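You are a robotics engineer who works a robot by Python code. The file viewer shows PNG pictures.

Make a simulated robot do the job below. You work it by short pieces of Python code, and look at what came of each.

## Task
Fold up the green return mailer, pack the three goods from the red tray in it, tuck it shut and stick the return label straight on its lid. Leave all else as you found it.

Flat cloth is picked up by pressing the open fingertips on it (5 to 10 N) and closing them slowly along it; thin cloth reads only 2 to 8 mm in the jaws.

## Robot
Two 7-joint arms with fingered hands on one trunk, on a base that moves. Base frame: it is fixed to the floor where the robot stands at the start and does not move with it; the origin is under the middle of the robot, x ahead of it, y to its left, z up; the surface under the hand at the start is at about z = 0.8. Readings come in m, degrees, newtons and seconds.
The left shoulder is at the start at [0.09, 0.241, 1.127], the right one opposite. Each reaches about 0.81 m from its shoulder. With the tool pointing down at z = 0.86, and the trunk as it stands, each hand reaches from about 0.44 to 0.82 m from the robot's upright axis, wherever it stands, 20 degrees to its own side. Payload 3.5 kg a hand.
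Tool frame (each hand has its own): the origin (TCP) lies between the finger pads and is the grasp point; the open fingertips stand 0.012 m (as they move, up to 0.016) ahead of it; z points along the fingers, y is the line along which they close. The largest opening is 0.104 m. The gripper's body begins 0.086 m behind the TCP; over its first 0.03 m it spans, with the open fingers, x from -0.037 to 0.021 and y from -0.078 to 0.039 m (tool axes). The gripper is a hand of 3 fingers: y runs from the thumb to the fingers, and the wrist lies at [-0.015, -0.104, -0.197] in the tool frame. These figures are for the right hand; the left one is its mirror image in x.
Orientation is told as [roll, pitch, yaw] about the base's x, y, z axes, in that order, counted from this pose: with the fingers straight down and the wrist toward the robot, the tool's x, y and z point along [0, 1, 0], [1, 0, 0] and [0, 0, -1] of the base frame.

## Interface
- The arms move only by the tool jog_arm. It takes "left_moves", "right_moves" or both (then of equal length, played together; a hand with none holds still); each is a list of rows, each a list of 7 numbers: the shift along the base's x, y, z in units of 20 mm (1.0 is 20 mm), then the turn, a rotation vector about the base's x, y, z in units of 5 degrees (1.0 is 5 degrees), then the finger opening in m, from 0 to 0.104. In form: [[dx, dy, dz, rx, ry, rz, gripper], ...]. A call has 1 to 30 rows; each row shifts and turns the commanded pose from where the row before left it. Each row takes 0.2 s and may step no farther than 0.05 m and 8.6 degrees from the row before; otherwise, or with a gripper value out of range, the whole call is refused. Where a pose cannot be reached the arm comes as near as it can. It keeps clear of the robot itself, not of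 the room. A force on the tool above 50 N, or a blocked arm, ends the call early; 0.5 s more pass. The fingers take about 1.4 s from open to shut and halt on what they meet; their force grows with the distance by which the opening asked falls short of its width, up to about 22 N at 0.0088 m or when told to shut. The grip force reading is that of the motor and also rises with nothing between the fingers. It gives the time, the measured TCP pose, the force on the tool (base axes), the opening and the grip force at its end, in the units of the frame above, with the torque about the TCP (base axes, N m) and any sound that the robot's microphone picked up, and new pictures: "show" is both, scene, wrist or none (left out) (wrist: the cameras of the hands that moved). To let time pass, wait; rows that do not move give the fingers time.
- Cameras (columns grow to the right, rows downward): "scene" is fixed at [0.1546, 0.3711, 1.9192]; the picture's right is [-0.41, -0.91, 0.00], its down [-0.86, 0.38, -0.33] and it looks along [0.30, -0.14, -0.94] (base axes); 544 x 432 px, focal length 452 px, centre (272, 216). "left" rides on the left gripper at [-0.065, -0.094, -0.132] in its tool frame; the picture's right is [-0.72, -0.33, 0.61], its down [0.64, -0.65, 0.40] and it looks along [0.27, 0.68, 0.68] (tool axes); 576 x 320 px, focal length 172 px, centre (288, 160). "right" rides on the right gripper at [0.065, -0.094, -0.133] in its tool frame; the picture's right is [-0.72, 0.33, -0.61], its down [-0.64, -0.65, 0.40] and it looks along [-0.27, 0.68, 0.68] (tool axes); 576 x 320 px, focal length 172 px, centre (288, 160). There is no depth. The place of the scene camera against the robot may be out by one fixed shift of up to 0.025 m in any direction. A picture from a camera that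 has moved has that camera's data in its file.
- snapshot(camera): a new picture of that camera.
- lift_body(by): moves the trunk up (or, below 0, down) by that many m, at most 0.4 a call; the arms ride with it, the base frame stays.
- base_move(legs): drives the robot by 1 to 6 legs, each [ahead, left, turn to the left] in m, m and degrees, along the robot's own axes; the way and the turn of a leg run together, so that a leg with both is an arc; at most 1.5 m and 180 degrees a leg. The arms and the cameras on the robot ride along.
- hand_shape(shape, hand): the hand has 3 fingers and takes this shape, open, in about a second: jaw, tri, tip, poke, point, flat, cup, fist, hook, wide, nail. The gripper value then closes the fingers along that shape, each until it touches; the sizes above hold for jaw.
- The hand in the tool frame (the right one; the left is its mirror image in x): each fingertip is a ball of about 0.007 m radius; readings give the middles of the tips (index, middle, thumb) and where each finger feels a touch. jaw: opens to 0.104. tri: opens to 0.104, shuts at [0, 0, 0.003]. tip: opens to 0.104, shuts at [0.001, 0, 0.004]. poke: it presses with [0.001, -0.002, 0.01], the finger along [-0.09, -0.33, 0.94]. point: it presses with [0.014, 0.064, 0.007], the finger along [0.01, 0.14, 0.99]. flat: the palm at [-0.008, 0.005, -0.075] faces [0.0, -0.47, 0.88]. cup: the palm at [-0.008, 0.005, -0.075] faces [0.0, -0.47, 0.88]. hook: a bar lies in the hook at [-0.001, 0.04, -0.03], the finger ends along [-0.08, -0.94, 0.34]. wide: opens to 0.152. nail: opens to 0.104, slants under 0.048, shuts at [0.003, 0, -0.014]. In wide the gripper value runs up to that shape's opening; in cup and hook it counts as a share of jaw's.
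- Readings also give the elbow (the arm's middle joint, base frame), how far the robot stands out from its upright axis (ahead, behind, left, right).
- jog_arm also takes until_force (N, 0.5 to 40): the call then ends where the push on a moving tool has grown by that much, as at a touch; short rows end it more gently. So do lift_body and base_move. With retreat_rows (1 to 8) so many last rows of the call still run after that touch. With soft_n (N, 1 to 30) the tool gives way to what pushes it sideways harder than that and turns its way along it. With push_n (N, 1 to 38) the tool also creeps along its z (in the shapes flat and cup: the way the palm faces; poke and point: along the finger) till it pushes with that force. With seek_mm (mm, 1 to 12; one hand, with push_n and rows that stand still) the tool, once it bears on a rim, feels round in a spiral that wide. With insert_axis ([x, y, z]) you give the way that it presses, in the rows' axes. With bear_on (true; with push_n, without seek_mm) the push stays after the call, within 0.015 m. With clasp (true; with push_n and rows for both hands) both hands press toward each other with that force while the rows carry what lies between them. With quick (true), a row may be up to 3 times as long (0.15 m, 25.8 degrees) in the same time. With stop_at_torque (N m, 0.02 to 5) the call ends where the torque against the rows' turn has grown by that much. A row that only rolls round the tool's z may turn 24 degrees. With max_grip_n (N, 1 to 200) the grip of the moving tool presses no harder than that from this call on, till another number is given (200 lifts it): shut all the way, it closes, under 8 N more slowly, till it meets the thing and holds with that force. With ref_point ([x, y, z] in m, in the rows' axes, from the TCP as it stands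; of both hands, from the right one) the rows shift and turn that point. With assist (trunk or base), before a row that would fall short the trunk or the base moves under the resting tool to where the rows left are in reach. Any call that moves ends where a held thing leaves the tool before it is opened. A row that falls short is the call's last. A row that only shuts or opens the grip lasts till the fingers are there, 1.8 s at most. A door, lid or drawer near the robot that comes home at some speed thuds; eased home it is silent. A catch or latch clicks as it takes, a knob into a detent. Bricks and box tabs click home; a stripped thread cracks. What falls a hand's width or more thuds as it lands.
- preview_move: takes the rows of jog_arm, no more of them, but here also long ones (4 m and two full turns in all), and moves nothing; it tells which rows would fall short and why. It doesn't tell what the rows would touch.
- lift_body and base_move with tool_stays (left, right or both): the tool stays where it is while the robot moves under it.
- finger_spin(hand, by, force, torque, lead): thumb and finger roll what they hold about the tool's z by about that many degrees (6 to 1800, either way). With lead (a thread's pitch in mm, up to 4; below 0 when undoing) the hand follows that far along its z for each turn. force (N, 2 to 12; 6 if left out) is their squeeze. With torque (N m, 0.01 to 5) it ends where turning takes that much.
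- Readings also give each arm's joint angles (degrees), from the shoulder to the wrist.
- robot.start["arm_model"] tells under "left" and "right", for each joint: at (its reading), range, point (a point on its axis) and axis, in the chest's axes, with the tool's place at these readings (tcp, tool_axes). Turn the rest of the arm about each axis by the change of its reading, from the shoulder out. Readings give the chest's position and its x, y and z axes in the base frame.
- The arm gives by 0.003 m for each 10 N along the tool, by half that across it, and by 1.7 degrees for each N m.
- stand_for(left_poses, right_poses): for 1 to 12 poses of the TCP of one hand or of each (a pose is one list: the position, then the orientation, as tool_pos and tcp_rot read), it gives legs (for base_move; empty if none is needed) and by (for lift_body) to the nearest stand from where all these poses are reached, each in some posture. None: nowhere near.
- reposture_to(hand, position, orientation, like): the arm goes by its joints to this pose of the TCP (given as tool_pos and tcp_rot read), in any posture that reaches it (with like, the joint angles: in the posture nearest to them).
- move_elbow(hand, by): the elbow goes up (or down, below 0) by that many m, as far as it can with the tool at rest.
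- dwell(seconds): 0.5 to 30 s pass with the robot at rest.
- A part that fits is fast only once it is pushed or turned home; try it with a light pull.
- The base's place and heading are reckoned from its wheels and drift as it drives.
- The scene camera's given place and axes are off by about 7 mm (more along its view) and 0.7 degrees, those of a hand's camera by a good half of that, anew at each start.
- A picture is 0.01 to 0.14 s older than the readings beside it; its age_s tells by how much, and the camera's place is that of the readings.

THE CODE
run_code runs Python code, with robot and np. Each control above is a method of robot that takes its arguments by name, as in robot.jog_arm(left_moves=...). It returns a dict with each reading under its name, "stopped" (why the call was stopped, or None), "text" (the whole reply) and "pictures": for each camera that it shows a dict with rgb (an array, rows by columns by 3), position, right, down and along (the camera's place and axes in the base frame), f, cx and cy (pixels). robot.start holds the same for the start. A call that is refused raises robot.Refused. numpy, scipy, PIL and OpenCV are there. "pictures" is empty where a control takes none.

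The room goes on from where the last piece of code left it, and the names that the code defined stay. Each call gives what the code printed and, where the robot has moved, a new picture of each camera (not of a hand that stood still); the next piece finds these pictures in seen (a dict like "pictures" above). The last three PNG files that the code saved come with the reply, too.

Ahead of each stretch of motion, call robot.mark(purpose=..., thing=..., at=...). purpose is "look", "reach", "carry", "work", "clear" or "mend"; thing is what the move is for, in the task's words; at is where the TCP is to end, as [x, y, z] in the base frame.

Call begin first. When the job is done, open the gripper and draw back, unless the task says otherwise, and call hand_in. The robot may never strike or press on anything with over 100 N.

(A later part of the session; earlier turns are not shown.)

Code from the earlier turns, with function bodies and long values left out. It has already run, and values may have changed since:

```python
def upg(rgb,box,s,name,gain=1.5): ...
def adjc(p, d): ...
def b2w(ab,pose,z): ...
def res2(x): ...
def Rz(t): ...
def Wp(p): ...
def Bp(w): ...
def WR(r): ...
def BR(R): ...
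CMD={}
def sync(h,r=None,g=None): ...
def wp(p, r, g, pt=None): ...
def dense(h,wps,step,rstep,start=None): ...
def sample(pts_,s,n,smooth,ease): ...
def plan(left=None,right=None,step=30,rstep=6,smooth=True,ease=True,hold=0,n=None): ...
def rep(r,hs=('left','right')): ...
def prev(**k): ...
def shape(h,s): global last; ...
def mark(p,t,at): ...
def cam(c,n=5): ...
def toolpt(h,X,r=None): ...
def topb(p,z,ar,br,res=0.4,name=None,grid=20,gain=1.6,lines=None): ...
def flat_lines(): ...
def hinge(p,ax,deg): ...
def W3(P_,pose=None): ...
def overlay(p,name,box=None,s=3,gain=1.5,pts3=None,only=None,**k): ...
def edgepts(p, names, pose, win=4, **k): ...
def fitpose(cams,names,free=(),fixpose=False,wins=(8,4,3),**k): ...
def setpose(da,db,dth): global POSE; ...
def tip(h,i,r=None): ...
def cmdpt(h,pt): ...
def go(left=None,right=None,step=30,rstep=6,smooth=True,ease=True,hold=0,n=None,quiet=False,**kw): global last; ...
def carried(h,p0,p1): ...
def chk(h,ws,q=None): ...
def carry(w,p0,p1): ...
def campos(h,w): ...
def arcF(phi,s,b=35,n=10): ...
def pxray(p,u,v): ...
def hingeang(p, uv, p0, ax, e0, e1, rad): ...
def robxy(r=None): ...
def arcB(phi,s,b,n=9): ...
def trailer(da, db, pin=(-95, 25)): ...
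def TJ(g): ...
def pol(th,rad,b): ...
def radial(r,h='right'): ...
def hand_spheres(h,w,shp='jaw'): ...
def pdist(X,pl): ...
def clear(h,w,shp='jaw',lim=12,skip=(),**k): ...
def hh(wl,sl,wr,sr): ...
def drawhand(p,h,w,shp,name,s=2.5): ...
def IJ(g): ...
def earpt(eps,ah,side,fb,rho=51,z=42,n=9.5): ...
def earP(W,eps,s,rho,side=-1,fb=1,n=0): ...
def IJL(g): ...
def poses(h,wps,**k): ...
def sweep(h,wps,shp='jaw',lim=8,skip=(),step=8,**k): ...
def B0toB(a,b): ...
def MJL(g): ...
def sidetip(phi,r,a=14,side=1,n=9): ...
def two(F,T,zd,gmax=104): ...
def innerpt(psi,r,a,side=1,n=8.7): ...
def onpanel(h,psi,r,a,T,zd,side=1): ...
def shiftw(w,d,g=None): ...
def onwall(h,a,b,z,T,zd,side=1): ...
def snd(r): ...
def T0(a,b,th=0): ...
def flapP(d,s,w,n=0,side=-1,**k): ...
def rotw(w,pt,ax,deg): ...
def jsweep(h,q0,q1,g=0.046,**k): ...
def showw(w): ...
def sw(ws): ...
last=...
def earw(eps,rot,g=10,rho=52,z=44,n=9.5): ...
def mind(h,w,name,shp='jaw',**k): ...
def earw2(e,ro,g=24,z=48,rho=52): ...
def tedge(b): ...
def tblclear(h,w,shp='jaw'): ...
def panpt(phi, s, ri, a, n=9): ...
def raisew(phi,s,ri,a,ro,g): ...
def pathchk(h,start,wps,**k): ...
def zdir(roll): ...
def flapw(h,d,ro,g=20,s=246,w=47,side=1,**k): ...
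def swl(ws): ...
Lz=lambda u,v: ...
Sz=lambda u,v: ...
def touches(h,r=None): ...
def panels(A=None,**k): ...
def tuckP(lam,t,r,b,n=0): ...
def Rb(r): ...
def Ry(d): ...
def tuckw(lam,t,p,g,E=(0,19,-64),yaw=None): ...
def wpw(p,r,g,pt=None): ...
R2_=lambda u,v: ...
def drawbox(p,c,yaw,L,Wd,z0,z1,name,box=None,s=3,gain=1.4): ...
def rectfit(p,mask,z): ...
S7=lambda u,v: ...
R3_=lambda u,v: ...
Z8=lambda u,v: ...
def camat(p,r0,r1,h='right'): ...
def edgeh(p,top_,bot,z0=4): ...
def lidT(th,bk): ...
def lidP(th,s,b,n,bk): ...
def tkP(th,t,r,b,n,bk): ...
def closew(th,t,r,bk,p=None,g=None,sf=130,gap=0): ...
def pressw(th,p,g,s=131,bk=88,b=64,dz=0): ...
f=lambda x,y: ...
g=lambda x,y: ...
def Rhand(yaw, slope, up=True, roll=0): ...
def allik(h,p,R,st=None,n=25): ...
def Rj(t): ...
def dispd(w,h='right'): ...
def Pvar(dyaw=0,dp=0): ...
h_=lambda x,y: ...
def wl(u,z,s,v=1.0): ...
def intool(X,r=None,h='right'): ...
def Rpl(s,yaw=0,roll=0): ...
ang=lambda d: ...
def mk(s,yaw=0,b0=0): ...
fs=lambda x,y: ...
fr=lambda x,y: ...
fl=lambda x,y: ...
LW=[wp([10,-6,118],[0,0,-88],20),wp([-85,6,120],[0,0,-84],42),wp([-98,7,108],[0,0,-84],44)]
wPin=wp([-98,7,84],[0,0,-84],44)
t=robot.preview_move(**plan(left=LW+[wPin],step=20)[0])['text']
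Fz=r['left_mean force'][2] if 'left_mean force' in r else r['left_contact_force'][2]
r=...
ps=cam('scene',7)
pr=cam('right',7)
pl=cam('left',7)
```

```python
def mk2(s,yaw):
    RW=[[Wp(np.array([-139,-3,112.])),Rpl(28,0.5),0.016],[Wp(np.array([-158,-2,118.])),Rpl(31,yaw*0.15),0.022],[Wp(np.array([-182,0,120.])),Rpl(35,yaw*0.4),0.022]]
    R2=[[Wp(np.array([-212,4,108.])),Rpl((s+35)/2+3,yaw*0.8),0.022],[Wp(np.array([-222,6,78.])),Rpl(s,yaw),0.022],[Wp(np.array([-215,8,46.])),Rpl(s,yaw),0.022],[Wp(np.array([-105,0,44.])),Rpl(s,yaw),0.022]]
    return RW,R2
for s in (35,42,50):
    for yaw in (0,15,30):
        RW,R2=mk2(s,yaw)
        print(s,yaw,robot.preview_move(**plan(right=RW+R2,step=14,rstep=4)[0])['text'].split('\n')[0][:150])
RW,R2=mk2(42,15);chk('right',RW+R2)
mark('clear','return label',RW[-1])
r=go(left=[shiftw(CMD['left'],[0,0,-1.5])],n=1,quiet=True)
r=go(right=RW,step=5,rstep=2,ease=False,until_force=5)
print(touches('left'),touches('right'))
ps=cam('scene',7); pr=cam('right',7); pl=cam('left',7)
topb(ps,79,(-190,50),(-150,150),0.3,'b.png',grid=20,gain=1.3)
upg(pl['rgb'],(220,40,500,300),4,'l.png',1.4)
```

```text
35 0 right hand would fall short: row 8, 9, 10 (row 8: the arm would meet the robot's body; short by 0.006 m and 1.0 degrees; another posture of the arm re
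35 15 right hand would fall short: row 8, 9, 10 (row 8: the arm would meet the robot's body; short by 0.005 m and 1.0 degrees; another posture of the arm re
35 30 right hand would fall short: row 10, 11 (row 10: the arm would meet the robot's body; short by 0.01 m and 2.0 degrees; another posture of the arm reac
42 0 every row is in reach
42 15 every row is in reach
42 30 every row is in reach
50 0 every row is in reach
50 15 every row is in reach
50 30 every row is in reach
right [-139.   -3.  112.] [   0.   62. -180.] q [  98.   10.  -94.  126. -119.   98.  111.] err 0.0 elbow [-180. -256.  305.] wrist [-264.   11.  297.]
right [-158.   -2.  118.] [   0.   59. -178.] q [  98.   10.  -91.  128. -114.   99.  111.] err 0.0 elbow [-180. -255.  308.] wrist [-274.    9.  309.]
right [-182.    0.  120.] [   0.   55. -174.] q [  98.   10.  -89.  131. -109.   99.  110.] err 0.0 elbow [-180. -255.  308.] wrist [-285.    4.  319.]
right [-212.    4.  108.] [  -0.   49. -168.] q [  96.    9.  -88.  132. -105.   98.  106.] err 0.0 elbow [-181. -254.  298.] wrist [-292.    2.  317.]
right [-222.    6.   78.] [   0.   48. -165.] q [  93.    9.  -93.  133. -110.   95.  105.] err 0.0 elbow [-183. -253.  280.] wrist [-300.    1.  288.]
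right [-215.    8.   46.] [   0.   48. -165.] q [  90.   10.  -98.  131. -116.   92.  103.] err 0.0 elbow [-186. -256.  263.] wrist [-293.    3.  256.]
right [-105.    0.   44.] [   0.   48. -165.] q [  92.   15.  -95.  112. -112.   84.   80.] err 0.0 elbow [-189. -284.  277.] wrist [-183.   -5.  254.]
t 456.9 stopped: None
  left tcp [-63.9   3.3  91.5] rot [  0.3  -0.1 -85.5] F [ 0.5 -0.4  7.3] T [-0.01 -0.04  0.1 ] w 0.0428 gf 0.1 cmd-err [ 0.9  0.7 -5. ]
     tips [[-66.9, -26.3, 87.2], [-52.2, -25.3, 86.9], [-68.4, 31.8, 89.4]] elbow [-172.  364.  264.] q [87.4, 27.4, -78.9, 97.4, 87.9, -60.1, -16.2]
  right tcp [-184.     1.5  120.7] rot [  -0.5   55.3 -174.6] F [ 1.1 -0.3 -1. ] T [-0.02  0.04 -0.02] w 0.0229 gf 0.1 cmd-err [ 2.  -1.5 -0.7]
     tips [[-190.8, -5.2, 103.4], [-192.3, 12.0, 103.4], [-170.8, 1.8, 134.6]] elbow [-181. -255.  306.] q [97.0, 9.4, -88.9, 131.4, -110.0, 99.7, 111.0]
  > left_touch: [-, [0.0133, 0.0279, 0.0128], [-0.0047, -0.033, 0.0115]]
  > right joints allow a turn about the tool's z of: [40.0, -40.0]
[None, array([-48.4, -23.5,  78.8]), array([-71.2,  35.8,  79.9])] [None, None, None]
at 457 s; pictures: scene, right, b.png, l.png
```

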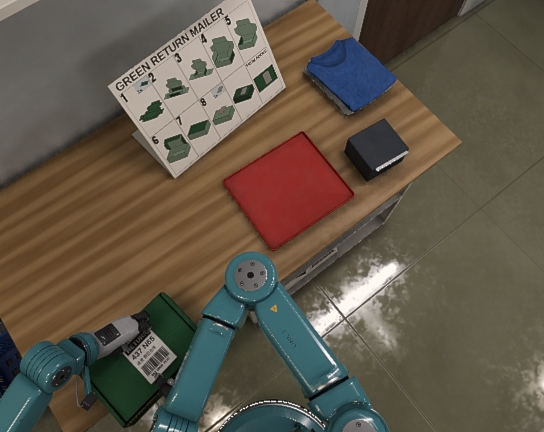

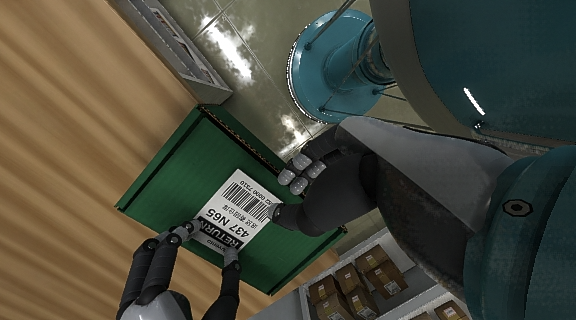

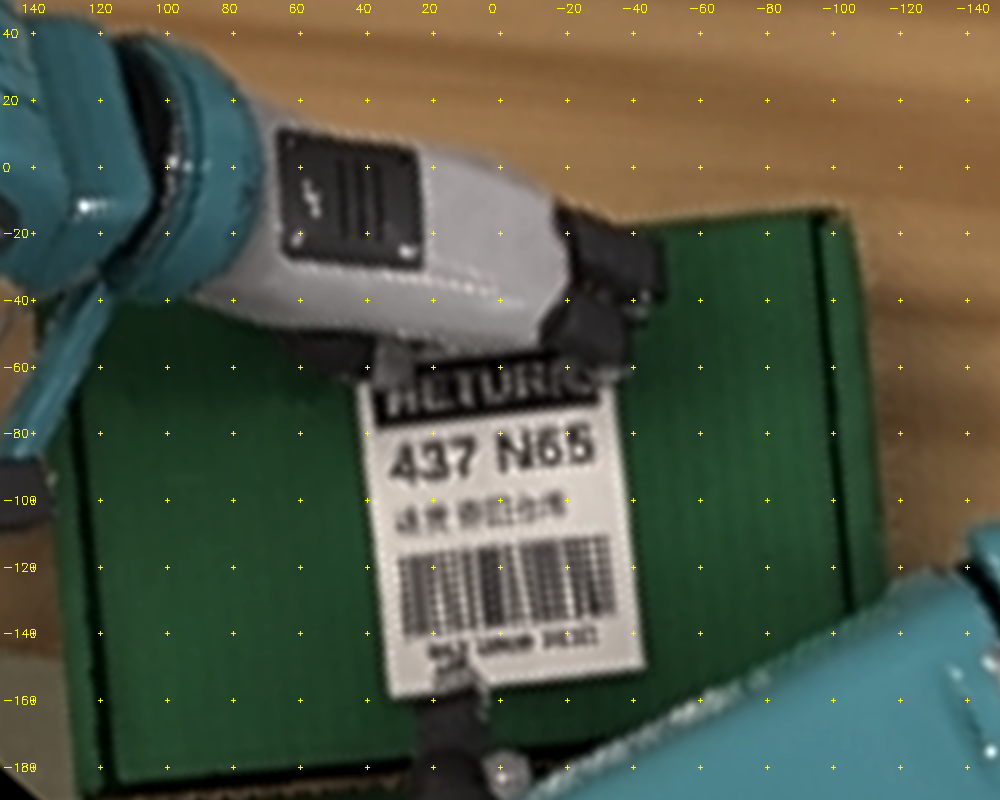

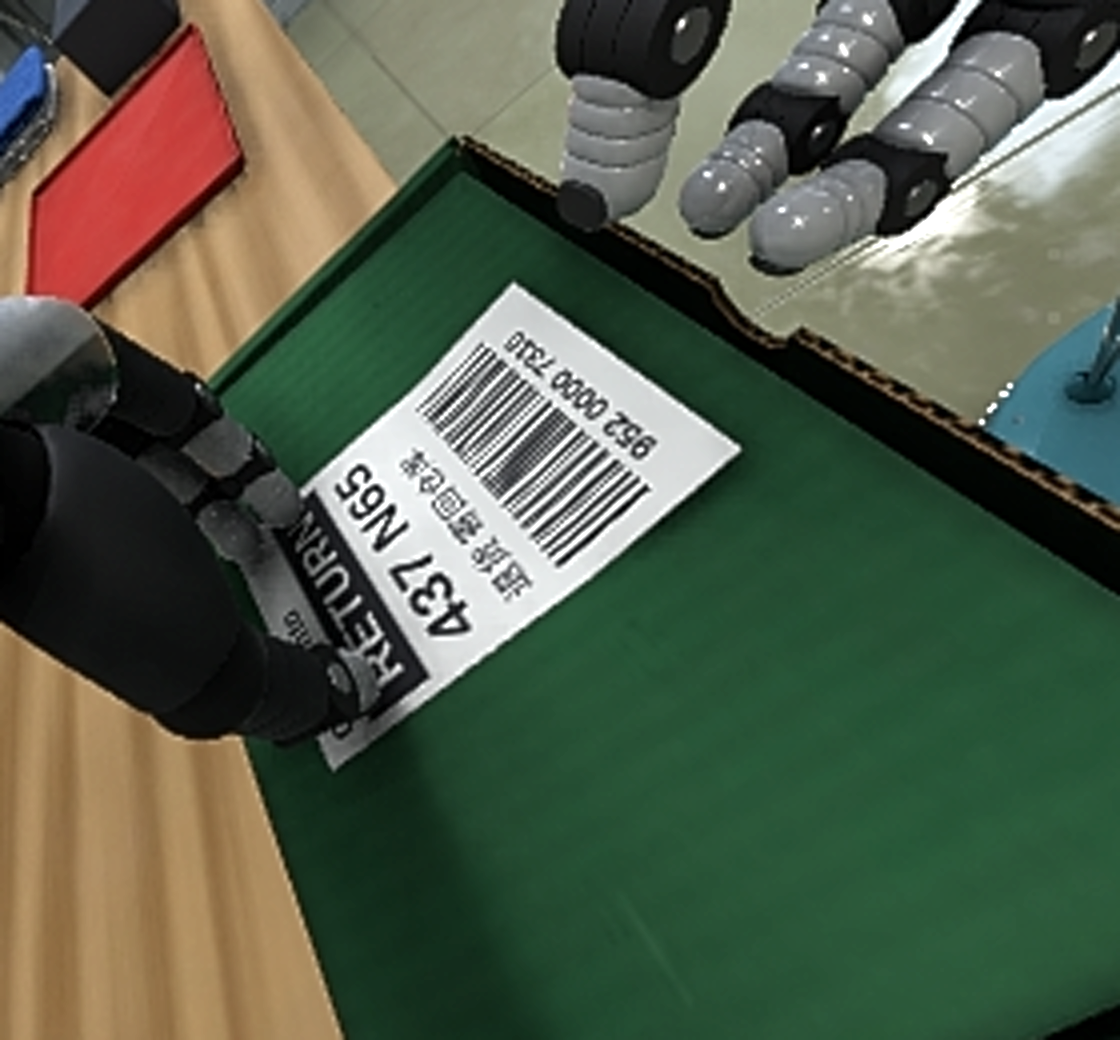

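```python
yw=6
R2=[[Wp(np.array([-212,-2,108.])),Rpl(41,yw),0.022],[Wp(np.array([-221,-4,78.])),Rpl(42,yw),0.022],[Wp(np.array([-213,-4,47.])),Rpl(42,yw),0.022]]
R3=[[Wp(np.array([-121,5,45.])),Rpl(42,yw),0.022]]
t=robot.preview_move(**plan(right=R2+R3,step=14,rstep=4)[0])['text'];print(t)
if t.startswith('every row'):
    mark('mend','green return mailer',R3[-1])
    r=go(right=R2,step=15,rstep=4,quiet=True);print(r['stopped'],touches('right'))
    if not r['stopped']:
        r=go(right=R3,left=[shiftw(CMD['left'],[0,0,-1.5])],step=5,ease=False,until_force=14)
        print(touches('left'),touches('right'))
ps=cam('scene',7); pr=cam('right',7); pl=cam('left',7)
topb(ps,79,(-140,100),(-150,170),0.3,'b.png',grid=20,gain=1.3)
upg(pl['rgb'],(220,40,500,320),4,'l.png',1.4)
```

```text
every row is in reach
right fingertips at the last pose, as now bent (base frame): [[0.3, 0.59, 0.829], [0.293, 0.607, 0.829], [0.32, 0.605, 0.857]]
None [None, None, None]
t 463.1 stopped: None
  left tcp [-63.6   3.8  90.4] rot [  0.4  -0.3 -85.5] F [ 1.5 -0.4  6.6] T [ 0.02 -0.1  -0.01] w 0.0431 gf 0.0 cmd-err [ 0.6  0.2 -5.4]
     tips [[-67.4, -26.6, 86.3], [-50.0, -24.6, 86.9], [-64.9, 35.2, 87.7]] elbow [-174.  364.  263.] q [86.9, 27.6, -79.0, 97.4, 87.5, -59.6, -16.4]
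  right tcp [-125.2    6.2   44. ] rot [  -0.2   48.1 -174.5] F [-4.2 -0.5  0.4] T [ 0.01 -0.01  0.  ] w 0.0241 gf 0.0 cmd-err [ 4.2 -1.2  1. ]
     tips [[-134.1, -0.8, 27.8], [-135.7, 16.5, 27.7], [-110.9, 8.4, 56.0]] elbow [-185. -268.  282.] q [92.5, 11.8, -96.3, 113.8, -112.1, 86.8, 94.5]
  > left_touch: [-, [0.0113, 0.0273, 0.012], [-0.0028, -0.0352, 0.0118]]
  > right_touch: [-, -, [0.0046, -0.0217, 0.0116]]
  > left joints allow a turn about the tool's z of: [140.0, -20.0]
  > right joints allow a turn about the tool's z of: [90.0, -110.0]
[None, array([-50.1, -22.6,  78.6]), array([-69. ,  38.6,  78.4])] [None, None, array([-101.8,    3.9,   52.4])]
at 463 s; pictures: scene, right, b.png, l.png
```

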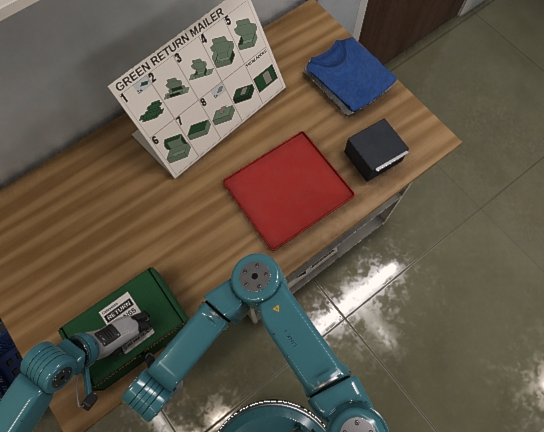

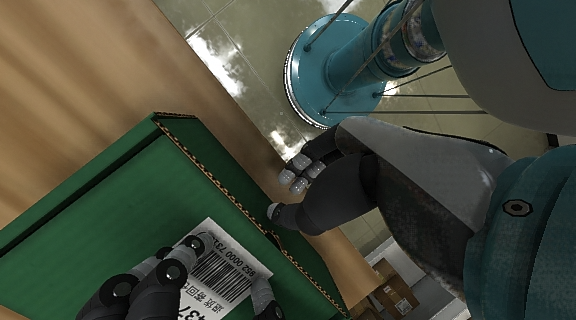

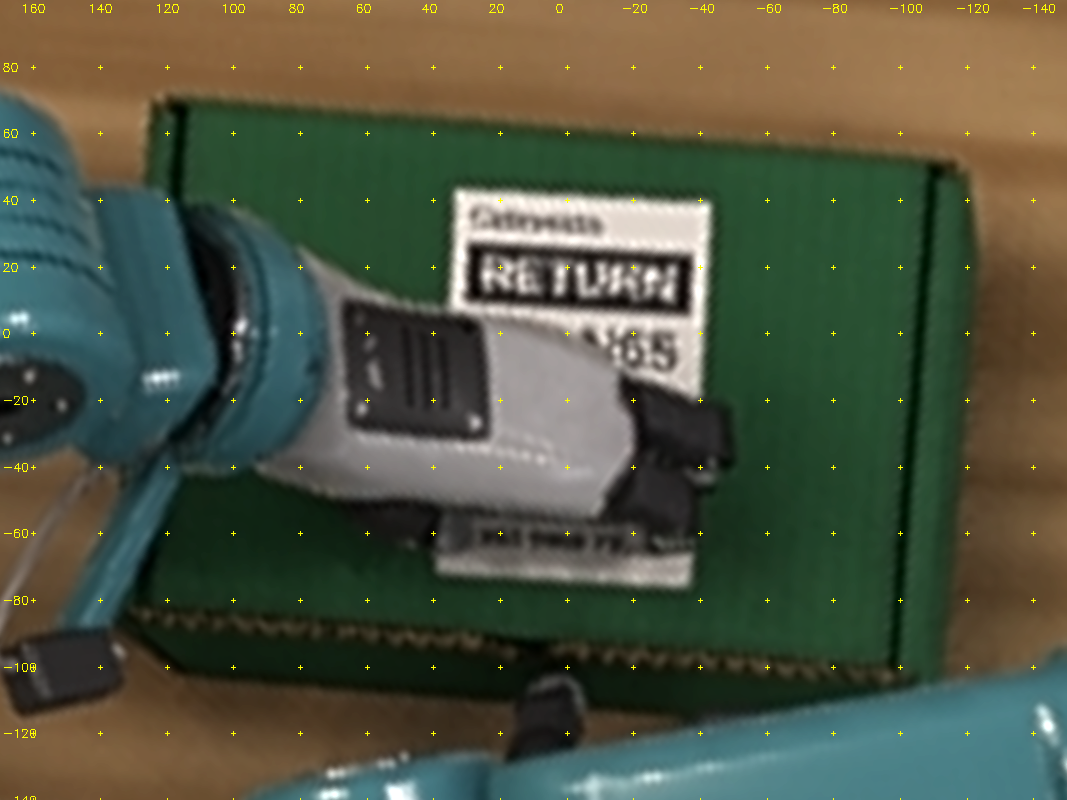

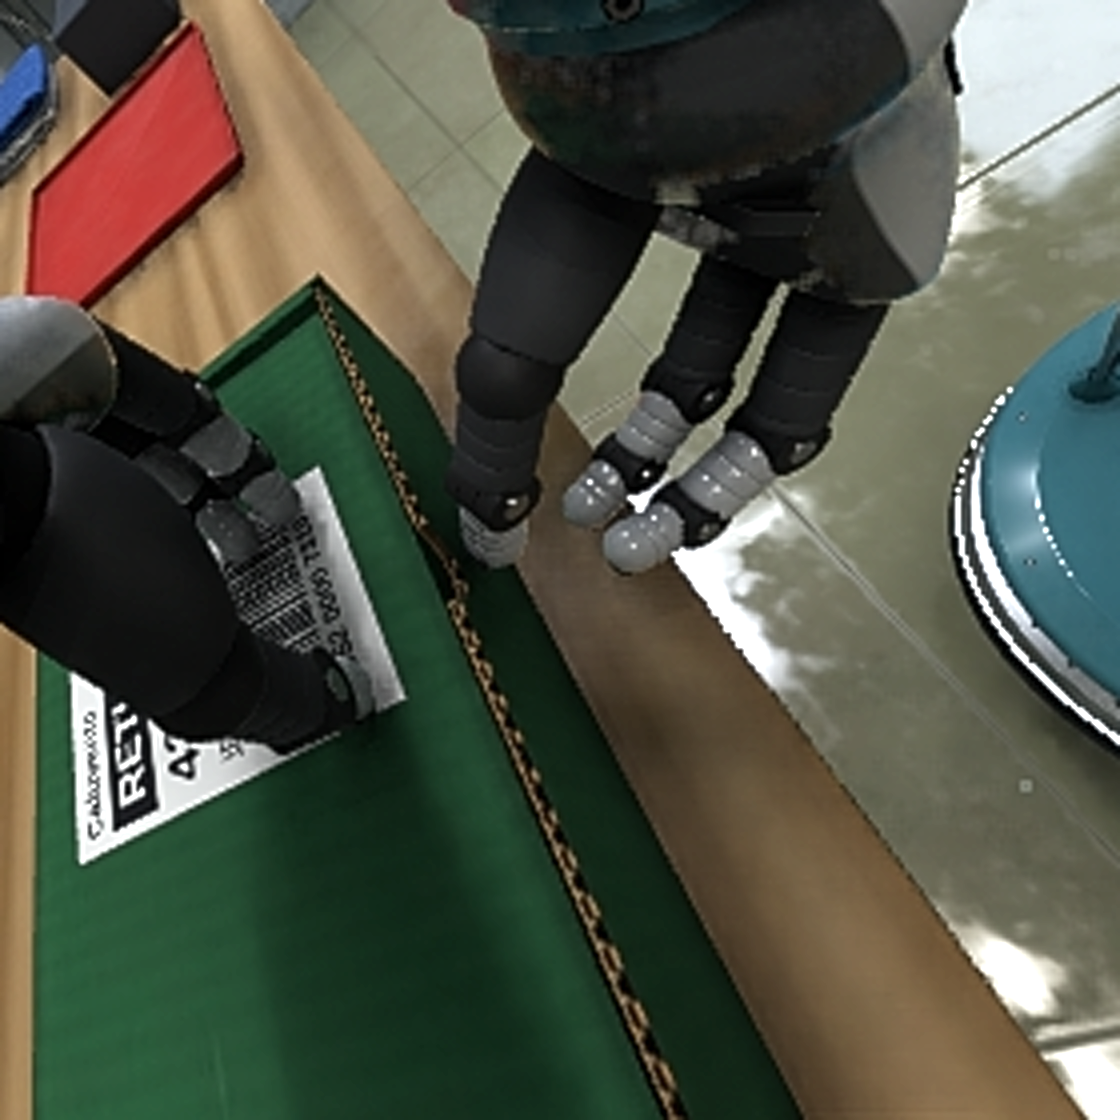

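```python
LW=[wp([-63,4,98],[0,0,-87],42),wp([-64,3,99],[0,0,-91],14),wp([-65,3,95],[0,0,-92],6)]
wD=wp([-65,3,85.5],[0,0,-92],6); wE=wp([31,-2,87],[0,0,-92],6)
rB=[Wp(np.array([-140,2,50.])),Rpl(42,yw),0.024]
t=robot.preview_move(**plan(left=LW+[wD,wE],step=10)[0])['text'];print(t)
mark('work','return label',wE)
r=go(left=LW,right=[rB],n=6,quiet=True);print(r['stopped'],r['left_gripper_width'],r['left_gripper_force'])
if not r['stopped']:
    r=go(left=[wD],n=3,hold=0,ease=False,quiet=True);print(r['stopped'],r['left_contact_force'],touches('left'))
    if not r['stopped'] and r['left_contact_force'][2]<14:
        r=go(left=[wE],step=8)
        print(touches('left'))
ps=cam('scene',7); pr=cam('right',7); pl=cam('left',7)
topb(ps,79,(-140,100),(-150,170),0.3,'b.png',grid=20,gain=1.3)
upg(pl['rgb'],(220,40,500,320),4,'l.png',1.4)
```

```text
every row is in reach
left fingertips at the last pose, as now bent (base frame): [[0.458, 0.607, 0.883], [0.475, 0.611, 0.883], [0.449, 0.666, 0.884]]
None 0.0102 3.2
None [0.7, 1.3, 5.7] [None, None, array([-69.2,  16.7,  76. ])]
t 469.3 stopped: None
  left tcp [27.6 -2.2 92.7] rot [  0.    0.1 -91.8] F [-4.3  0.1 10.2] T [0.09 0.09 0.06] w 0.0066 gf 0.0 cmd-err [ 3.4  0.2 -5.7]
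     tips [[20.6, -11.0, 89.3], [38.5, -12.8, 88.0], [26.6, 8.6, 89.2]] elbow [-154.  293.  271.] q [89.0, 13.6, -74.6, 61.8, 99.6, -68.4, -46.6]
  right tcp [-142.1    3.4   49.8] rot [-1.000e-01  4.810e+01 -1.744e+02] F [-0.8 -0.2 -0.1] T [-0.01  0.    0.  ] w 0.0235 gf 0.0 cmd-err [ 2.1 -1.4  0.2]
     tips [[-151.4, -3.3, 33.1], [-152.8, 12.8, 33.2], [-126.6, 5.2, 63.2]] elbow [-189. -267.  280.] q [92.6, 12.1, -96.0, 117.6, -112.1, 88.4, 97.8]
  > left_touch: [-, -, [-0.0035, -0.0139, 0.0123]]
  > left joints allow a turn about the tool's z of: [30.0, -170.0]
[None, None, array([24.5, 11.8, 80.4])]
at 469 s; pictures: scene, right, left, b.png, l.png
```

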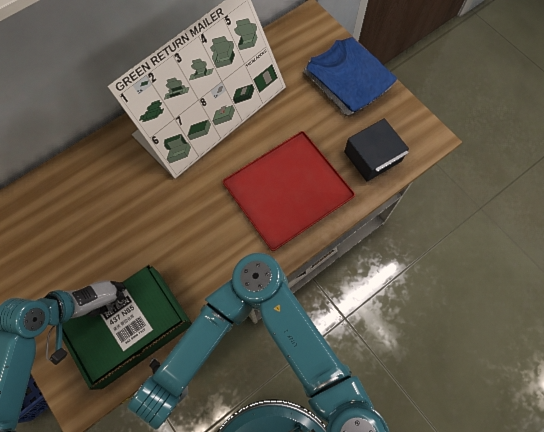

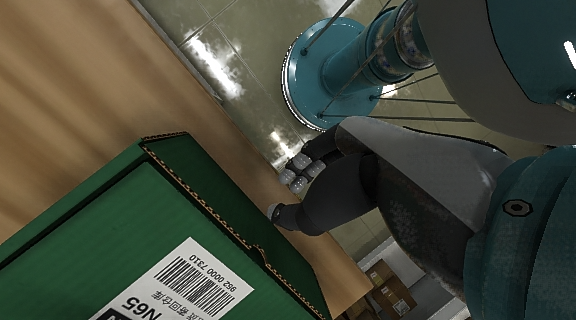

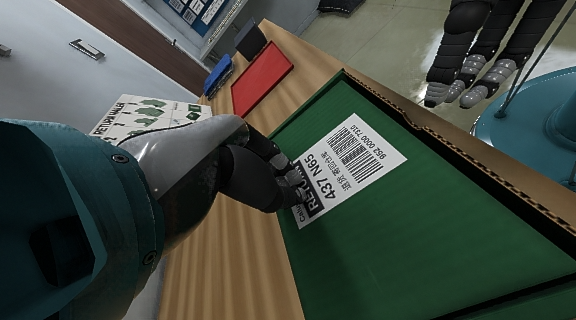

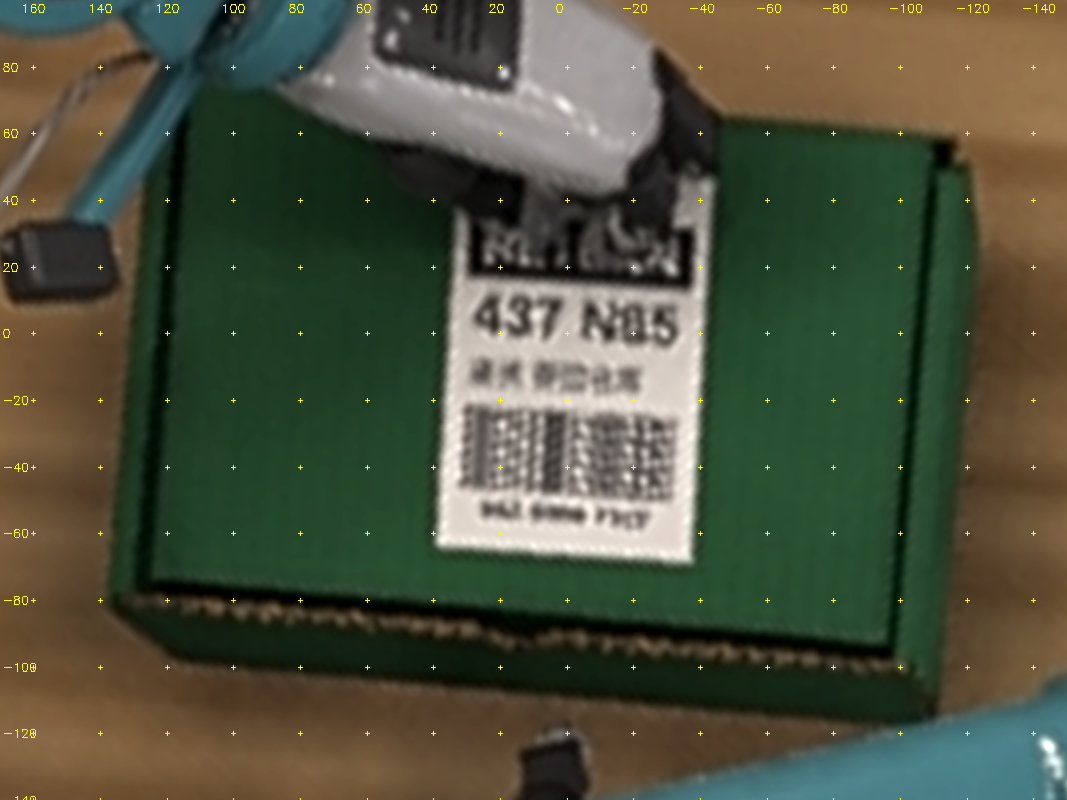

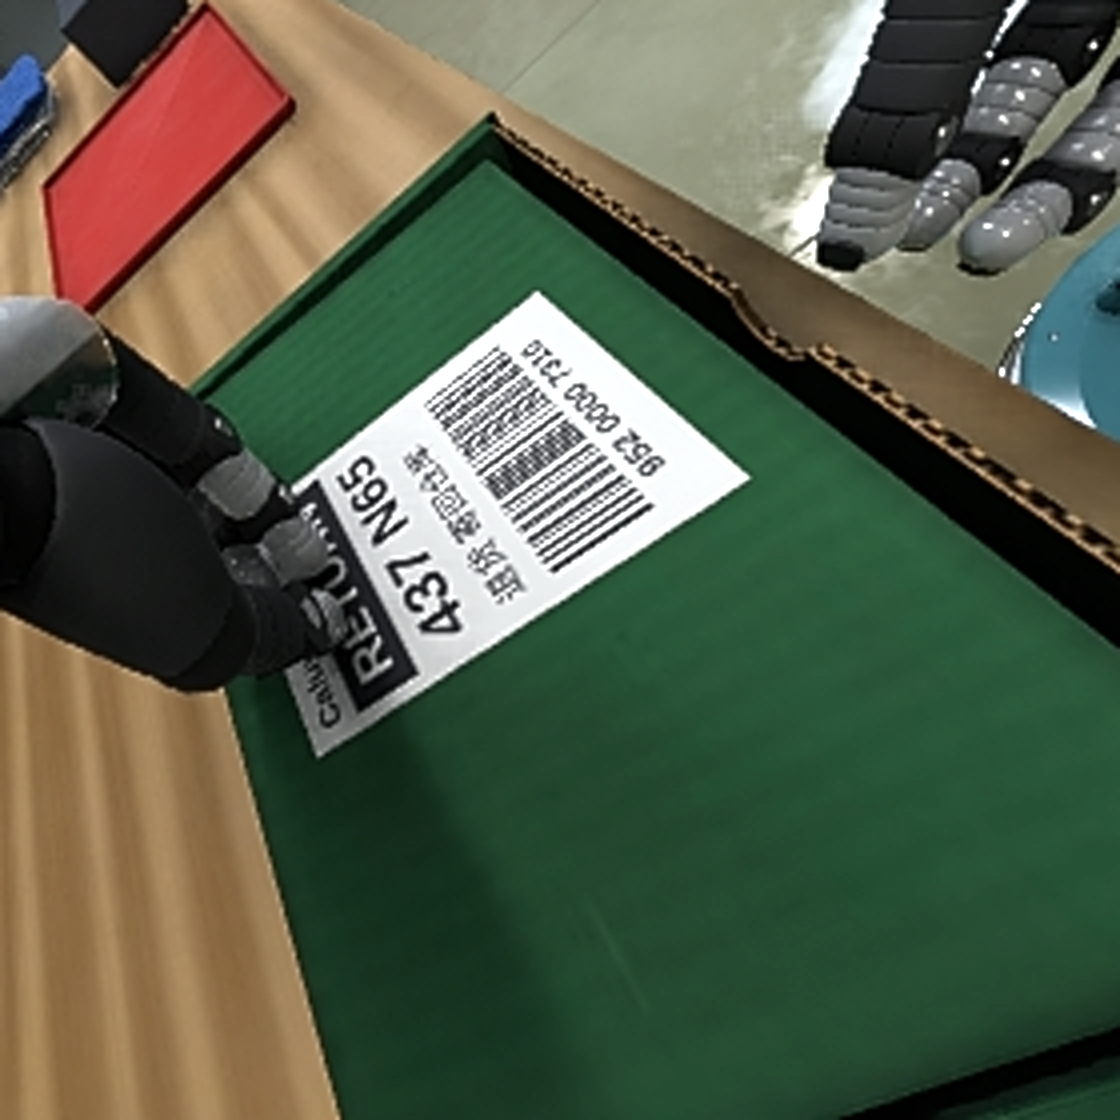

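```python
LW=[wp([23,-2,88.5],[0,0,-92],8),wp([20,0,104],[0,0,-91],12),wp([12,70,140],[0,-10,-80],40)]
mark('clear','return label',LW[-1])
r=go(left=LW[:1],n=2,ease=False,quiet=True)
r=go(left=LW[1:],step=14,rstep=4)
ps=cam('scene',9); pr=cam('right',7); pl=cam('left',7)
topb(ps,79,(-140,100),(-150,170),0.3,'b.png',grid=20,gain=1.3)
upg(pl['rgb'],(220,0,576,300),4,'l.png',1.5)
upg(pr['rgb'],(0,100,400,320),3.5,'r.png',1.5)
```

```text
t 472.1 stopped: None
  left tcp [ 11.3  68.6 141.7] rot [  0.2 -10.  -80.2] F [ 0.1 -0.3  0.5] T [ 0.03 -0.01  0.02] w 0.0392 gf 0.0 cmd-err [ 0.7  1.4 -1.7]
     tips [[10.2, 41.1, 142.7], [26.6, 43.7, 142.8], [6.8, 94.8, 134.6]] elbow [-186.  403.  271.] q [85.9, 35.7, -68.7, 87.8, 100.4, -60.1, -32.5]
  right tcp [-141.7    3.2   49.9] rot [  -0.2   48.  -174.6] F [-0.2  0.5  0.1] T [-0.   -0.01  0.  ] w 0.0235 gf 0.0 cmd-err [ 1.7 -1.2  0.1]
     tips [[-151.0, -3.5, 33.2], [-152.3, 12.6, 33.3], [-126.1, 4.9, 63.3]] elbow [-189. -267.  280.] q [92.7, 12.1, -96.0, 117.6, -112.0, 88.4, 97.8]
  > left joints allow a turn about the tool's z of: [80.0, -220.0]
at 472 s; pictures: scene, left, b.png, l.png, r.png
```

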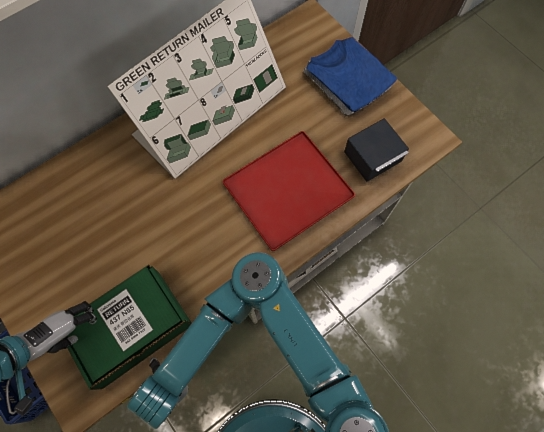

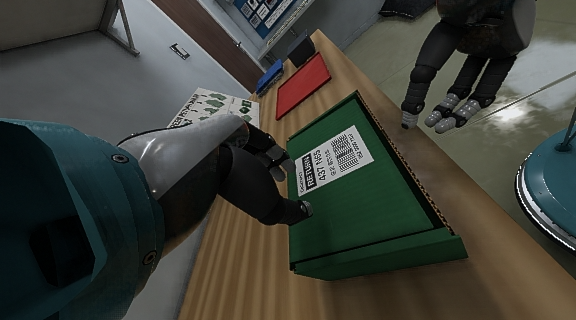

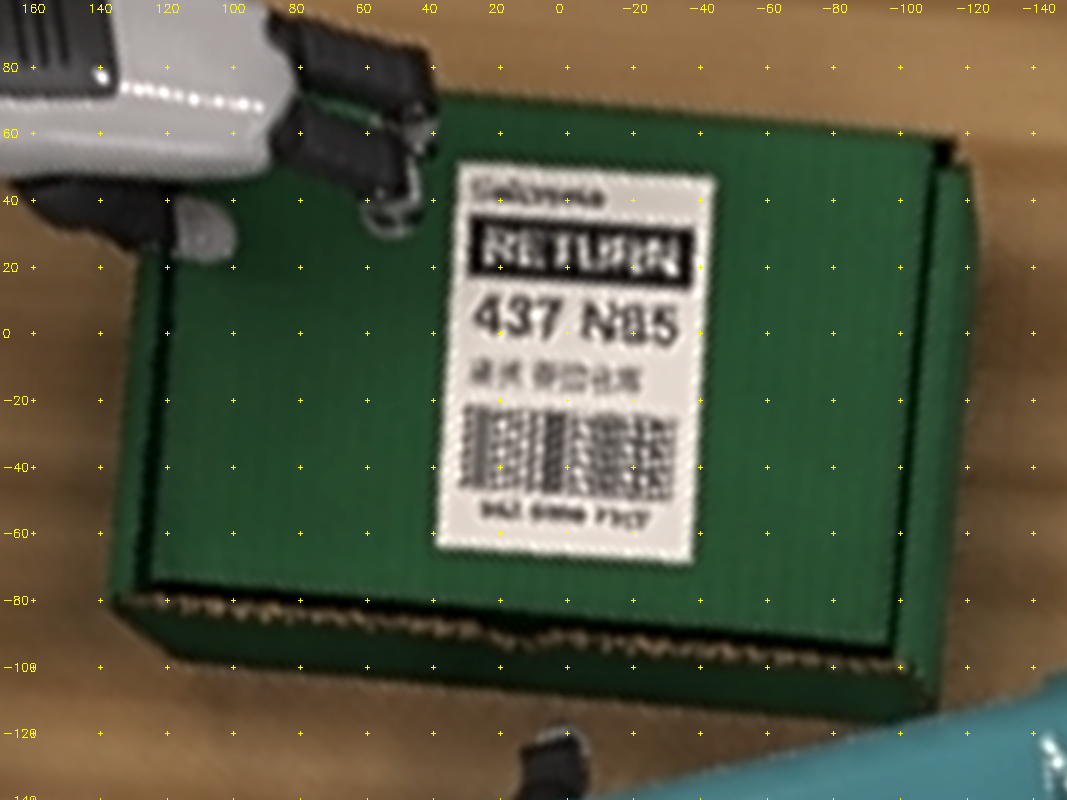

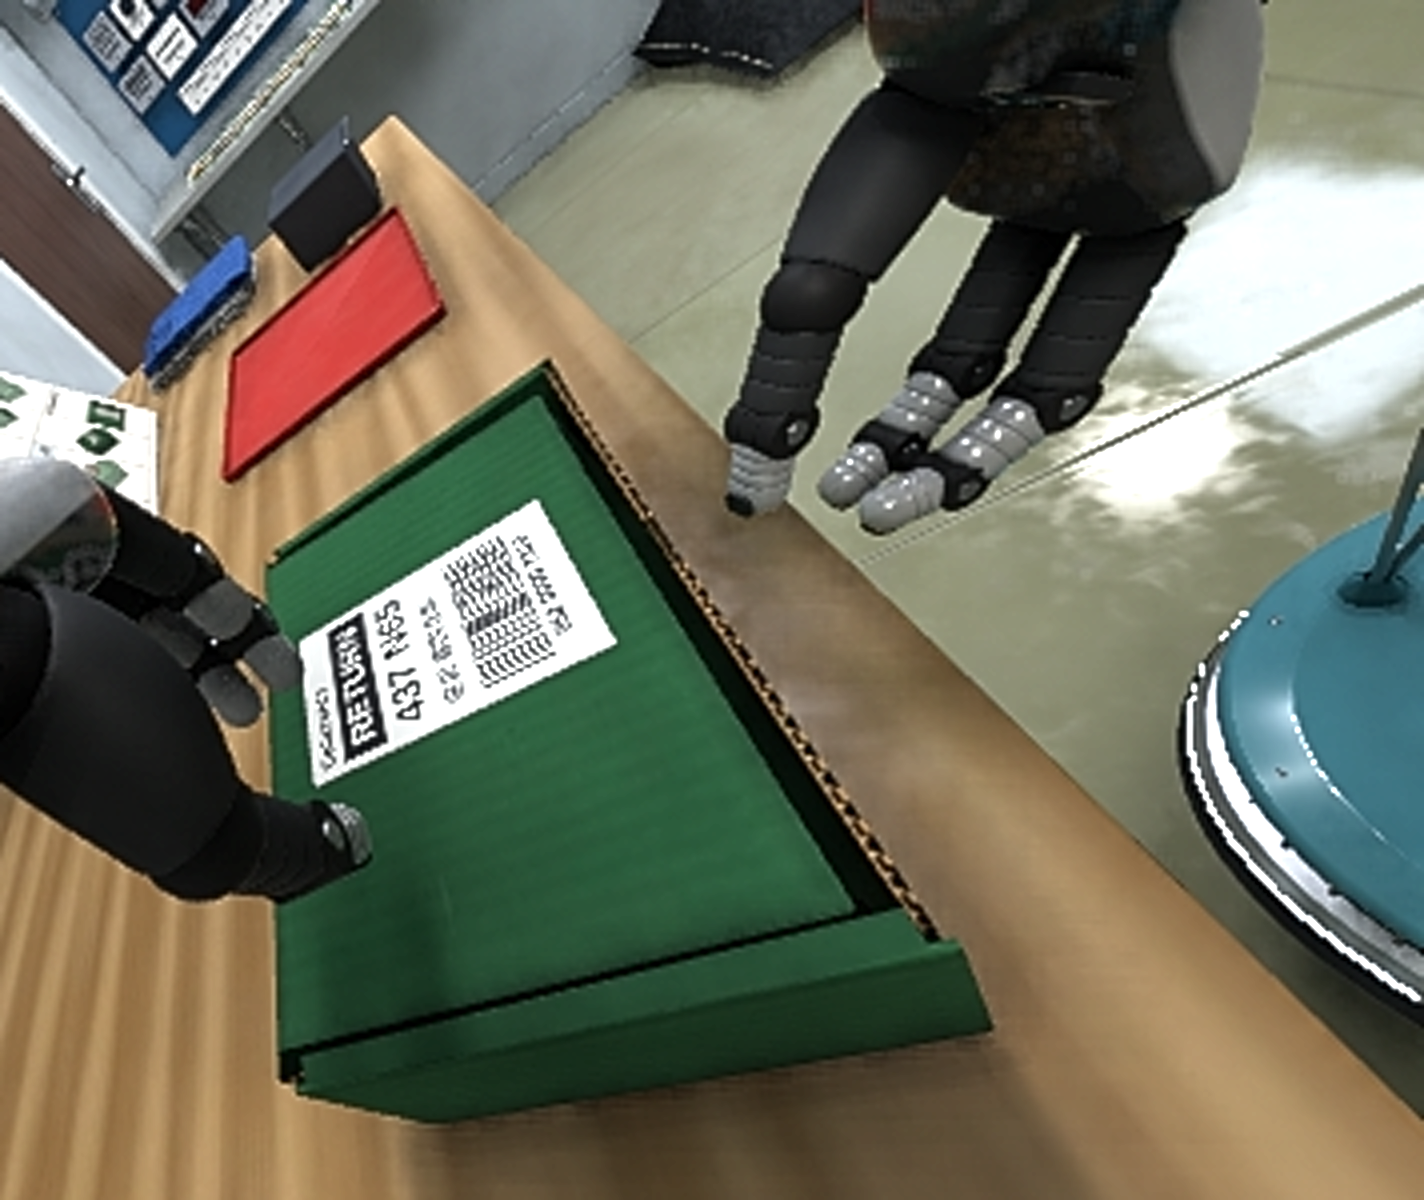

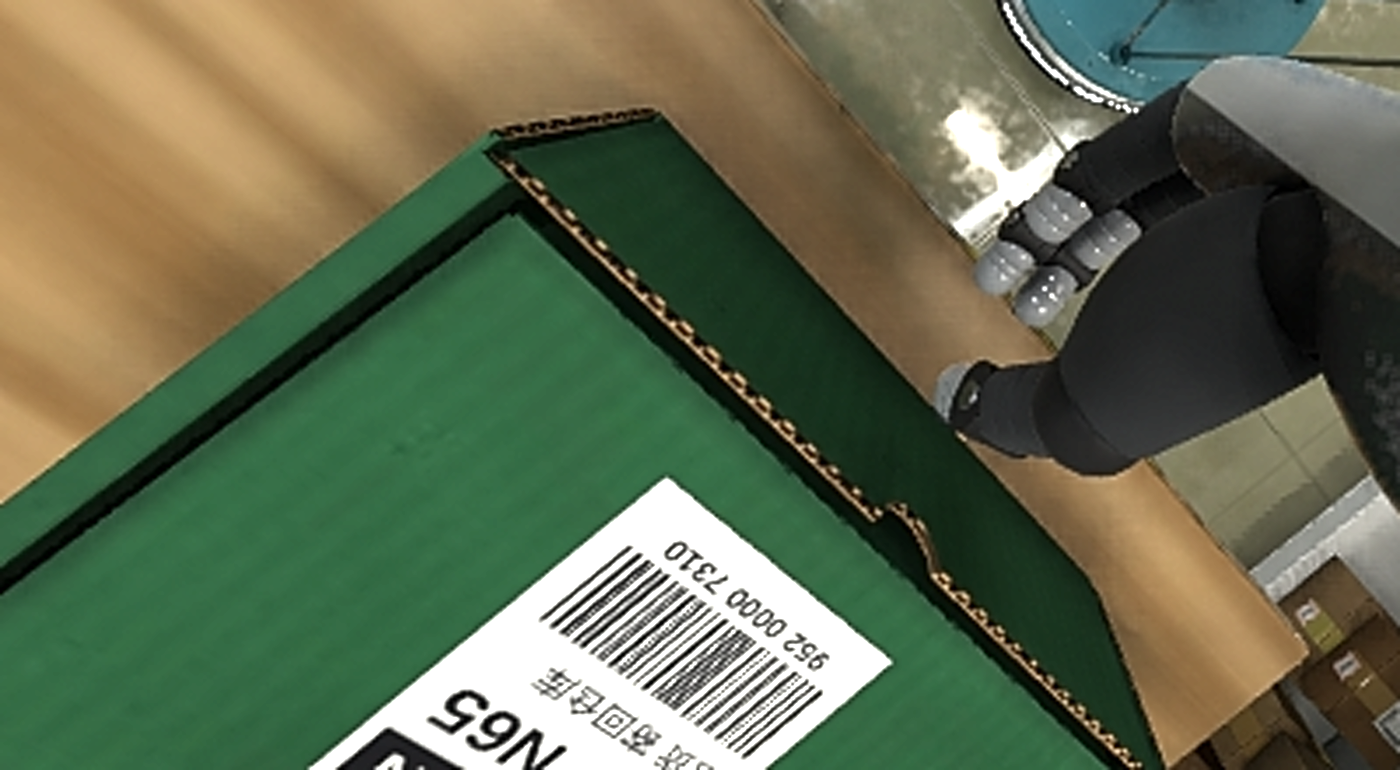

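```python
LW=[wp([18,12,118],[0,-2,-90],32),wp([20,-2,99],[0,0,-92],30)]
wD=wp([19,-2,86],[0,0,-92],30); wE=wp([-12,0,84.8],[0,0,-92],30)
mark('mend','green return mailer lid',wE)
r=go(left=LW,step=16,rstep=4,quiet=True);print(r['stopped'])
r=go(left=[wD],n=4,ease=False,quiet=True);print(r['stopped'],r['left_contact_force'],touches('left'))
if not r['stopped'] and r['left_contact_force'][2]<18:
    r=go(left=[wE],step=5)
    print(touches('left'))
ps=cam('scene',9); pr=cam('right',7); pl=cam('left',7)
topb(ps,79,(-140,100),(-150,170),0.3,'b.png',grid=20,gain=1.3)
upg(pr['rgb'],(0,100,400,320),3.5,'r.png',1.5)
```

```text
None
None [0.9, -1.3, 6.3] [array([  9. , -22.7,  78.8]), array([ 34. , -21.6,  80.8]), None]
t 475.8 stopped: stopped in row 2 (left hand): the held thing left the tool; the commanded pose is now the measured one
  left tcp [19.6 -4.5 91.3] rot [  0.3  -0.4 -91.8] F [ 1.3 -0.1  1.9] T [-0.02 -0.02  0.01] w 0.0299 gf 0.0 cmd-err [0. 0. 0.]
     tips [[13.5, -28.2, 87.0], [29.9, -28.3, 87.4], [19.6, 18.3, 87.9]] elbow [-156.  301.  271.] q [88.5, 15.5, -74.8, 66.5, 98.8, -67.1, -44.0]
  right tcp [-142.5    3.1   49.8] rot [  -0.2   48.  -174.6] F [-0.9 -0.8  0.4] T [ 0.01  0.02 -0.02] w 0.0235 gf 0.0 cmd-err [ 2.5 -1.1  0.2]
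     tips [[-151.8, -3.6, 33.1], [-153.2, 12.6, 33.2], [-127.0, 4.9, 63.2]] elbow [-182. -265.  279.] q [92.8, 12.0, -95.9, 117.6, -111.9, 88.5, 97.9]
  > left_touch: [[-0.0101, 0.024, 0.0136], [0.015, 0.0212, 0.0124], [-0.0035, -0.0265, 0.0123]]
  > left joints allow a turn about the tool's z of: [30.0, -170.0]
  > stopped in row 2 (left hand): the held thing left the tool; the commanded pose is now the measured one
[array([  8.9, -28.3,  77.8]), array([ 34. , -26.3,  79.1]), array([17. , 22. , 78.8])]
at 476 s; pictures: scene, left, b.png, r.png
```

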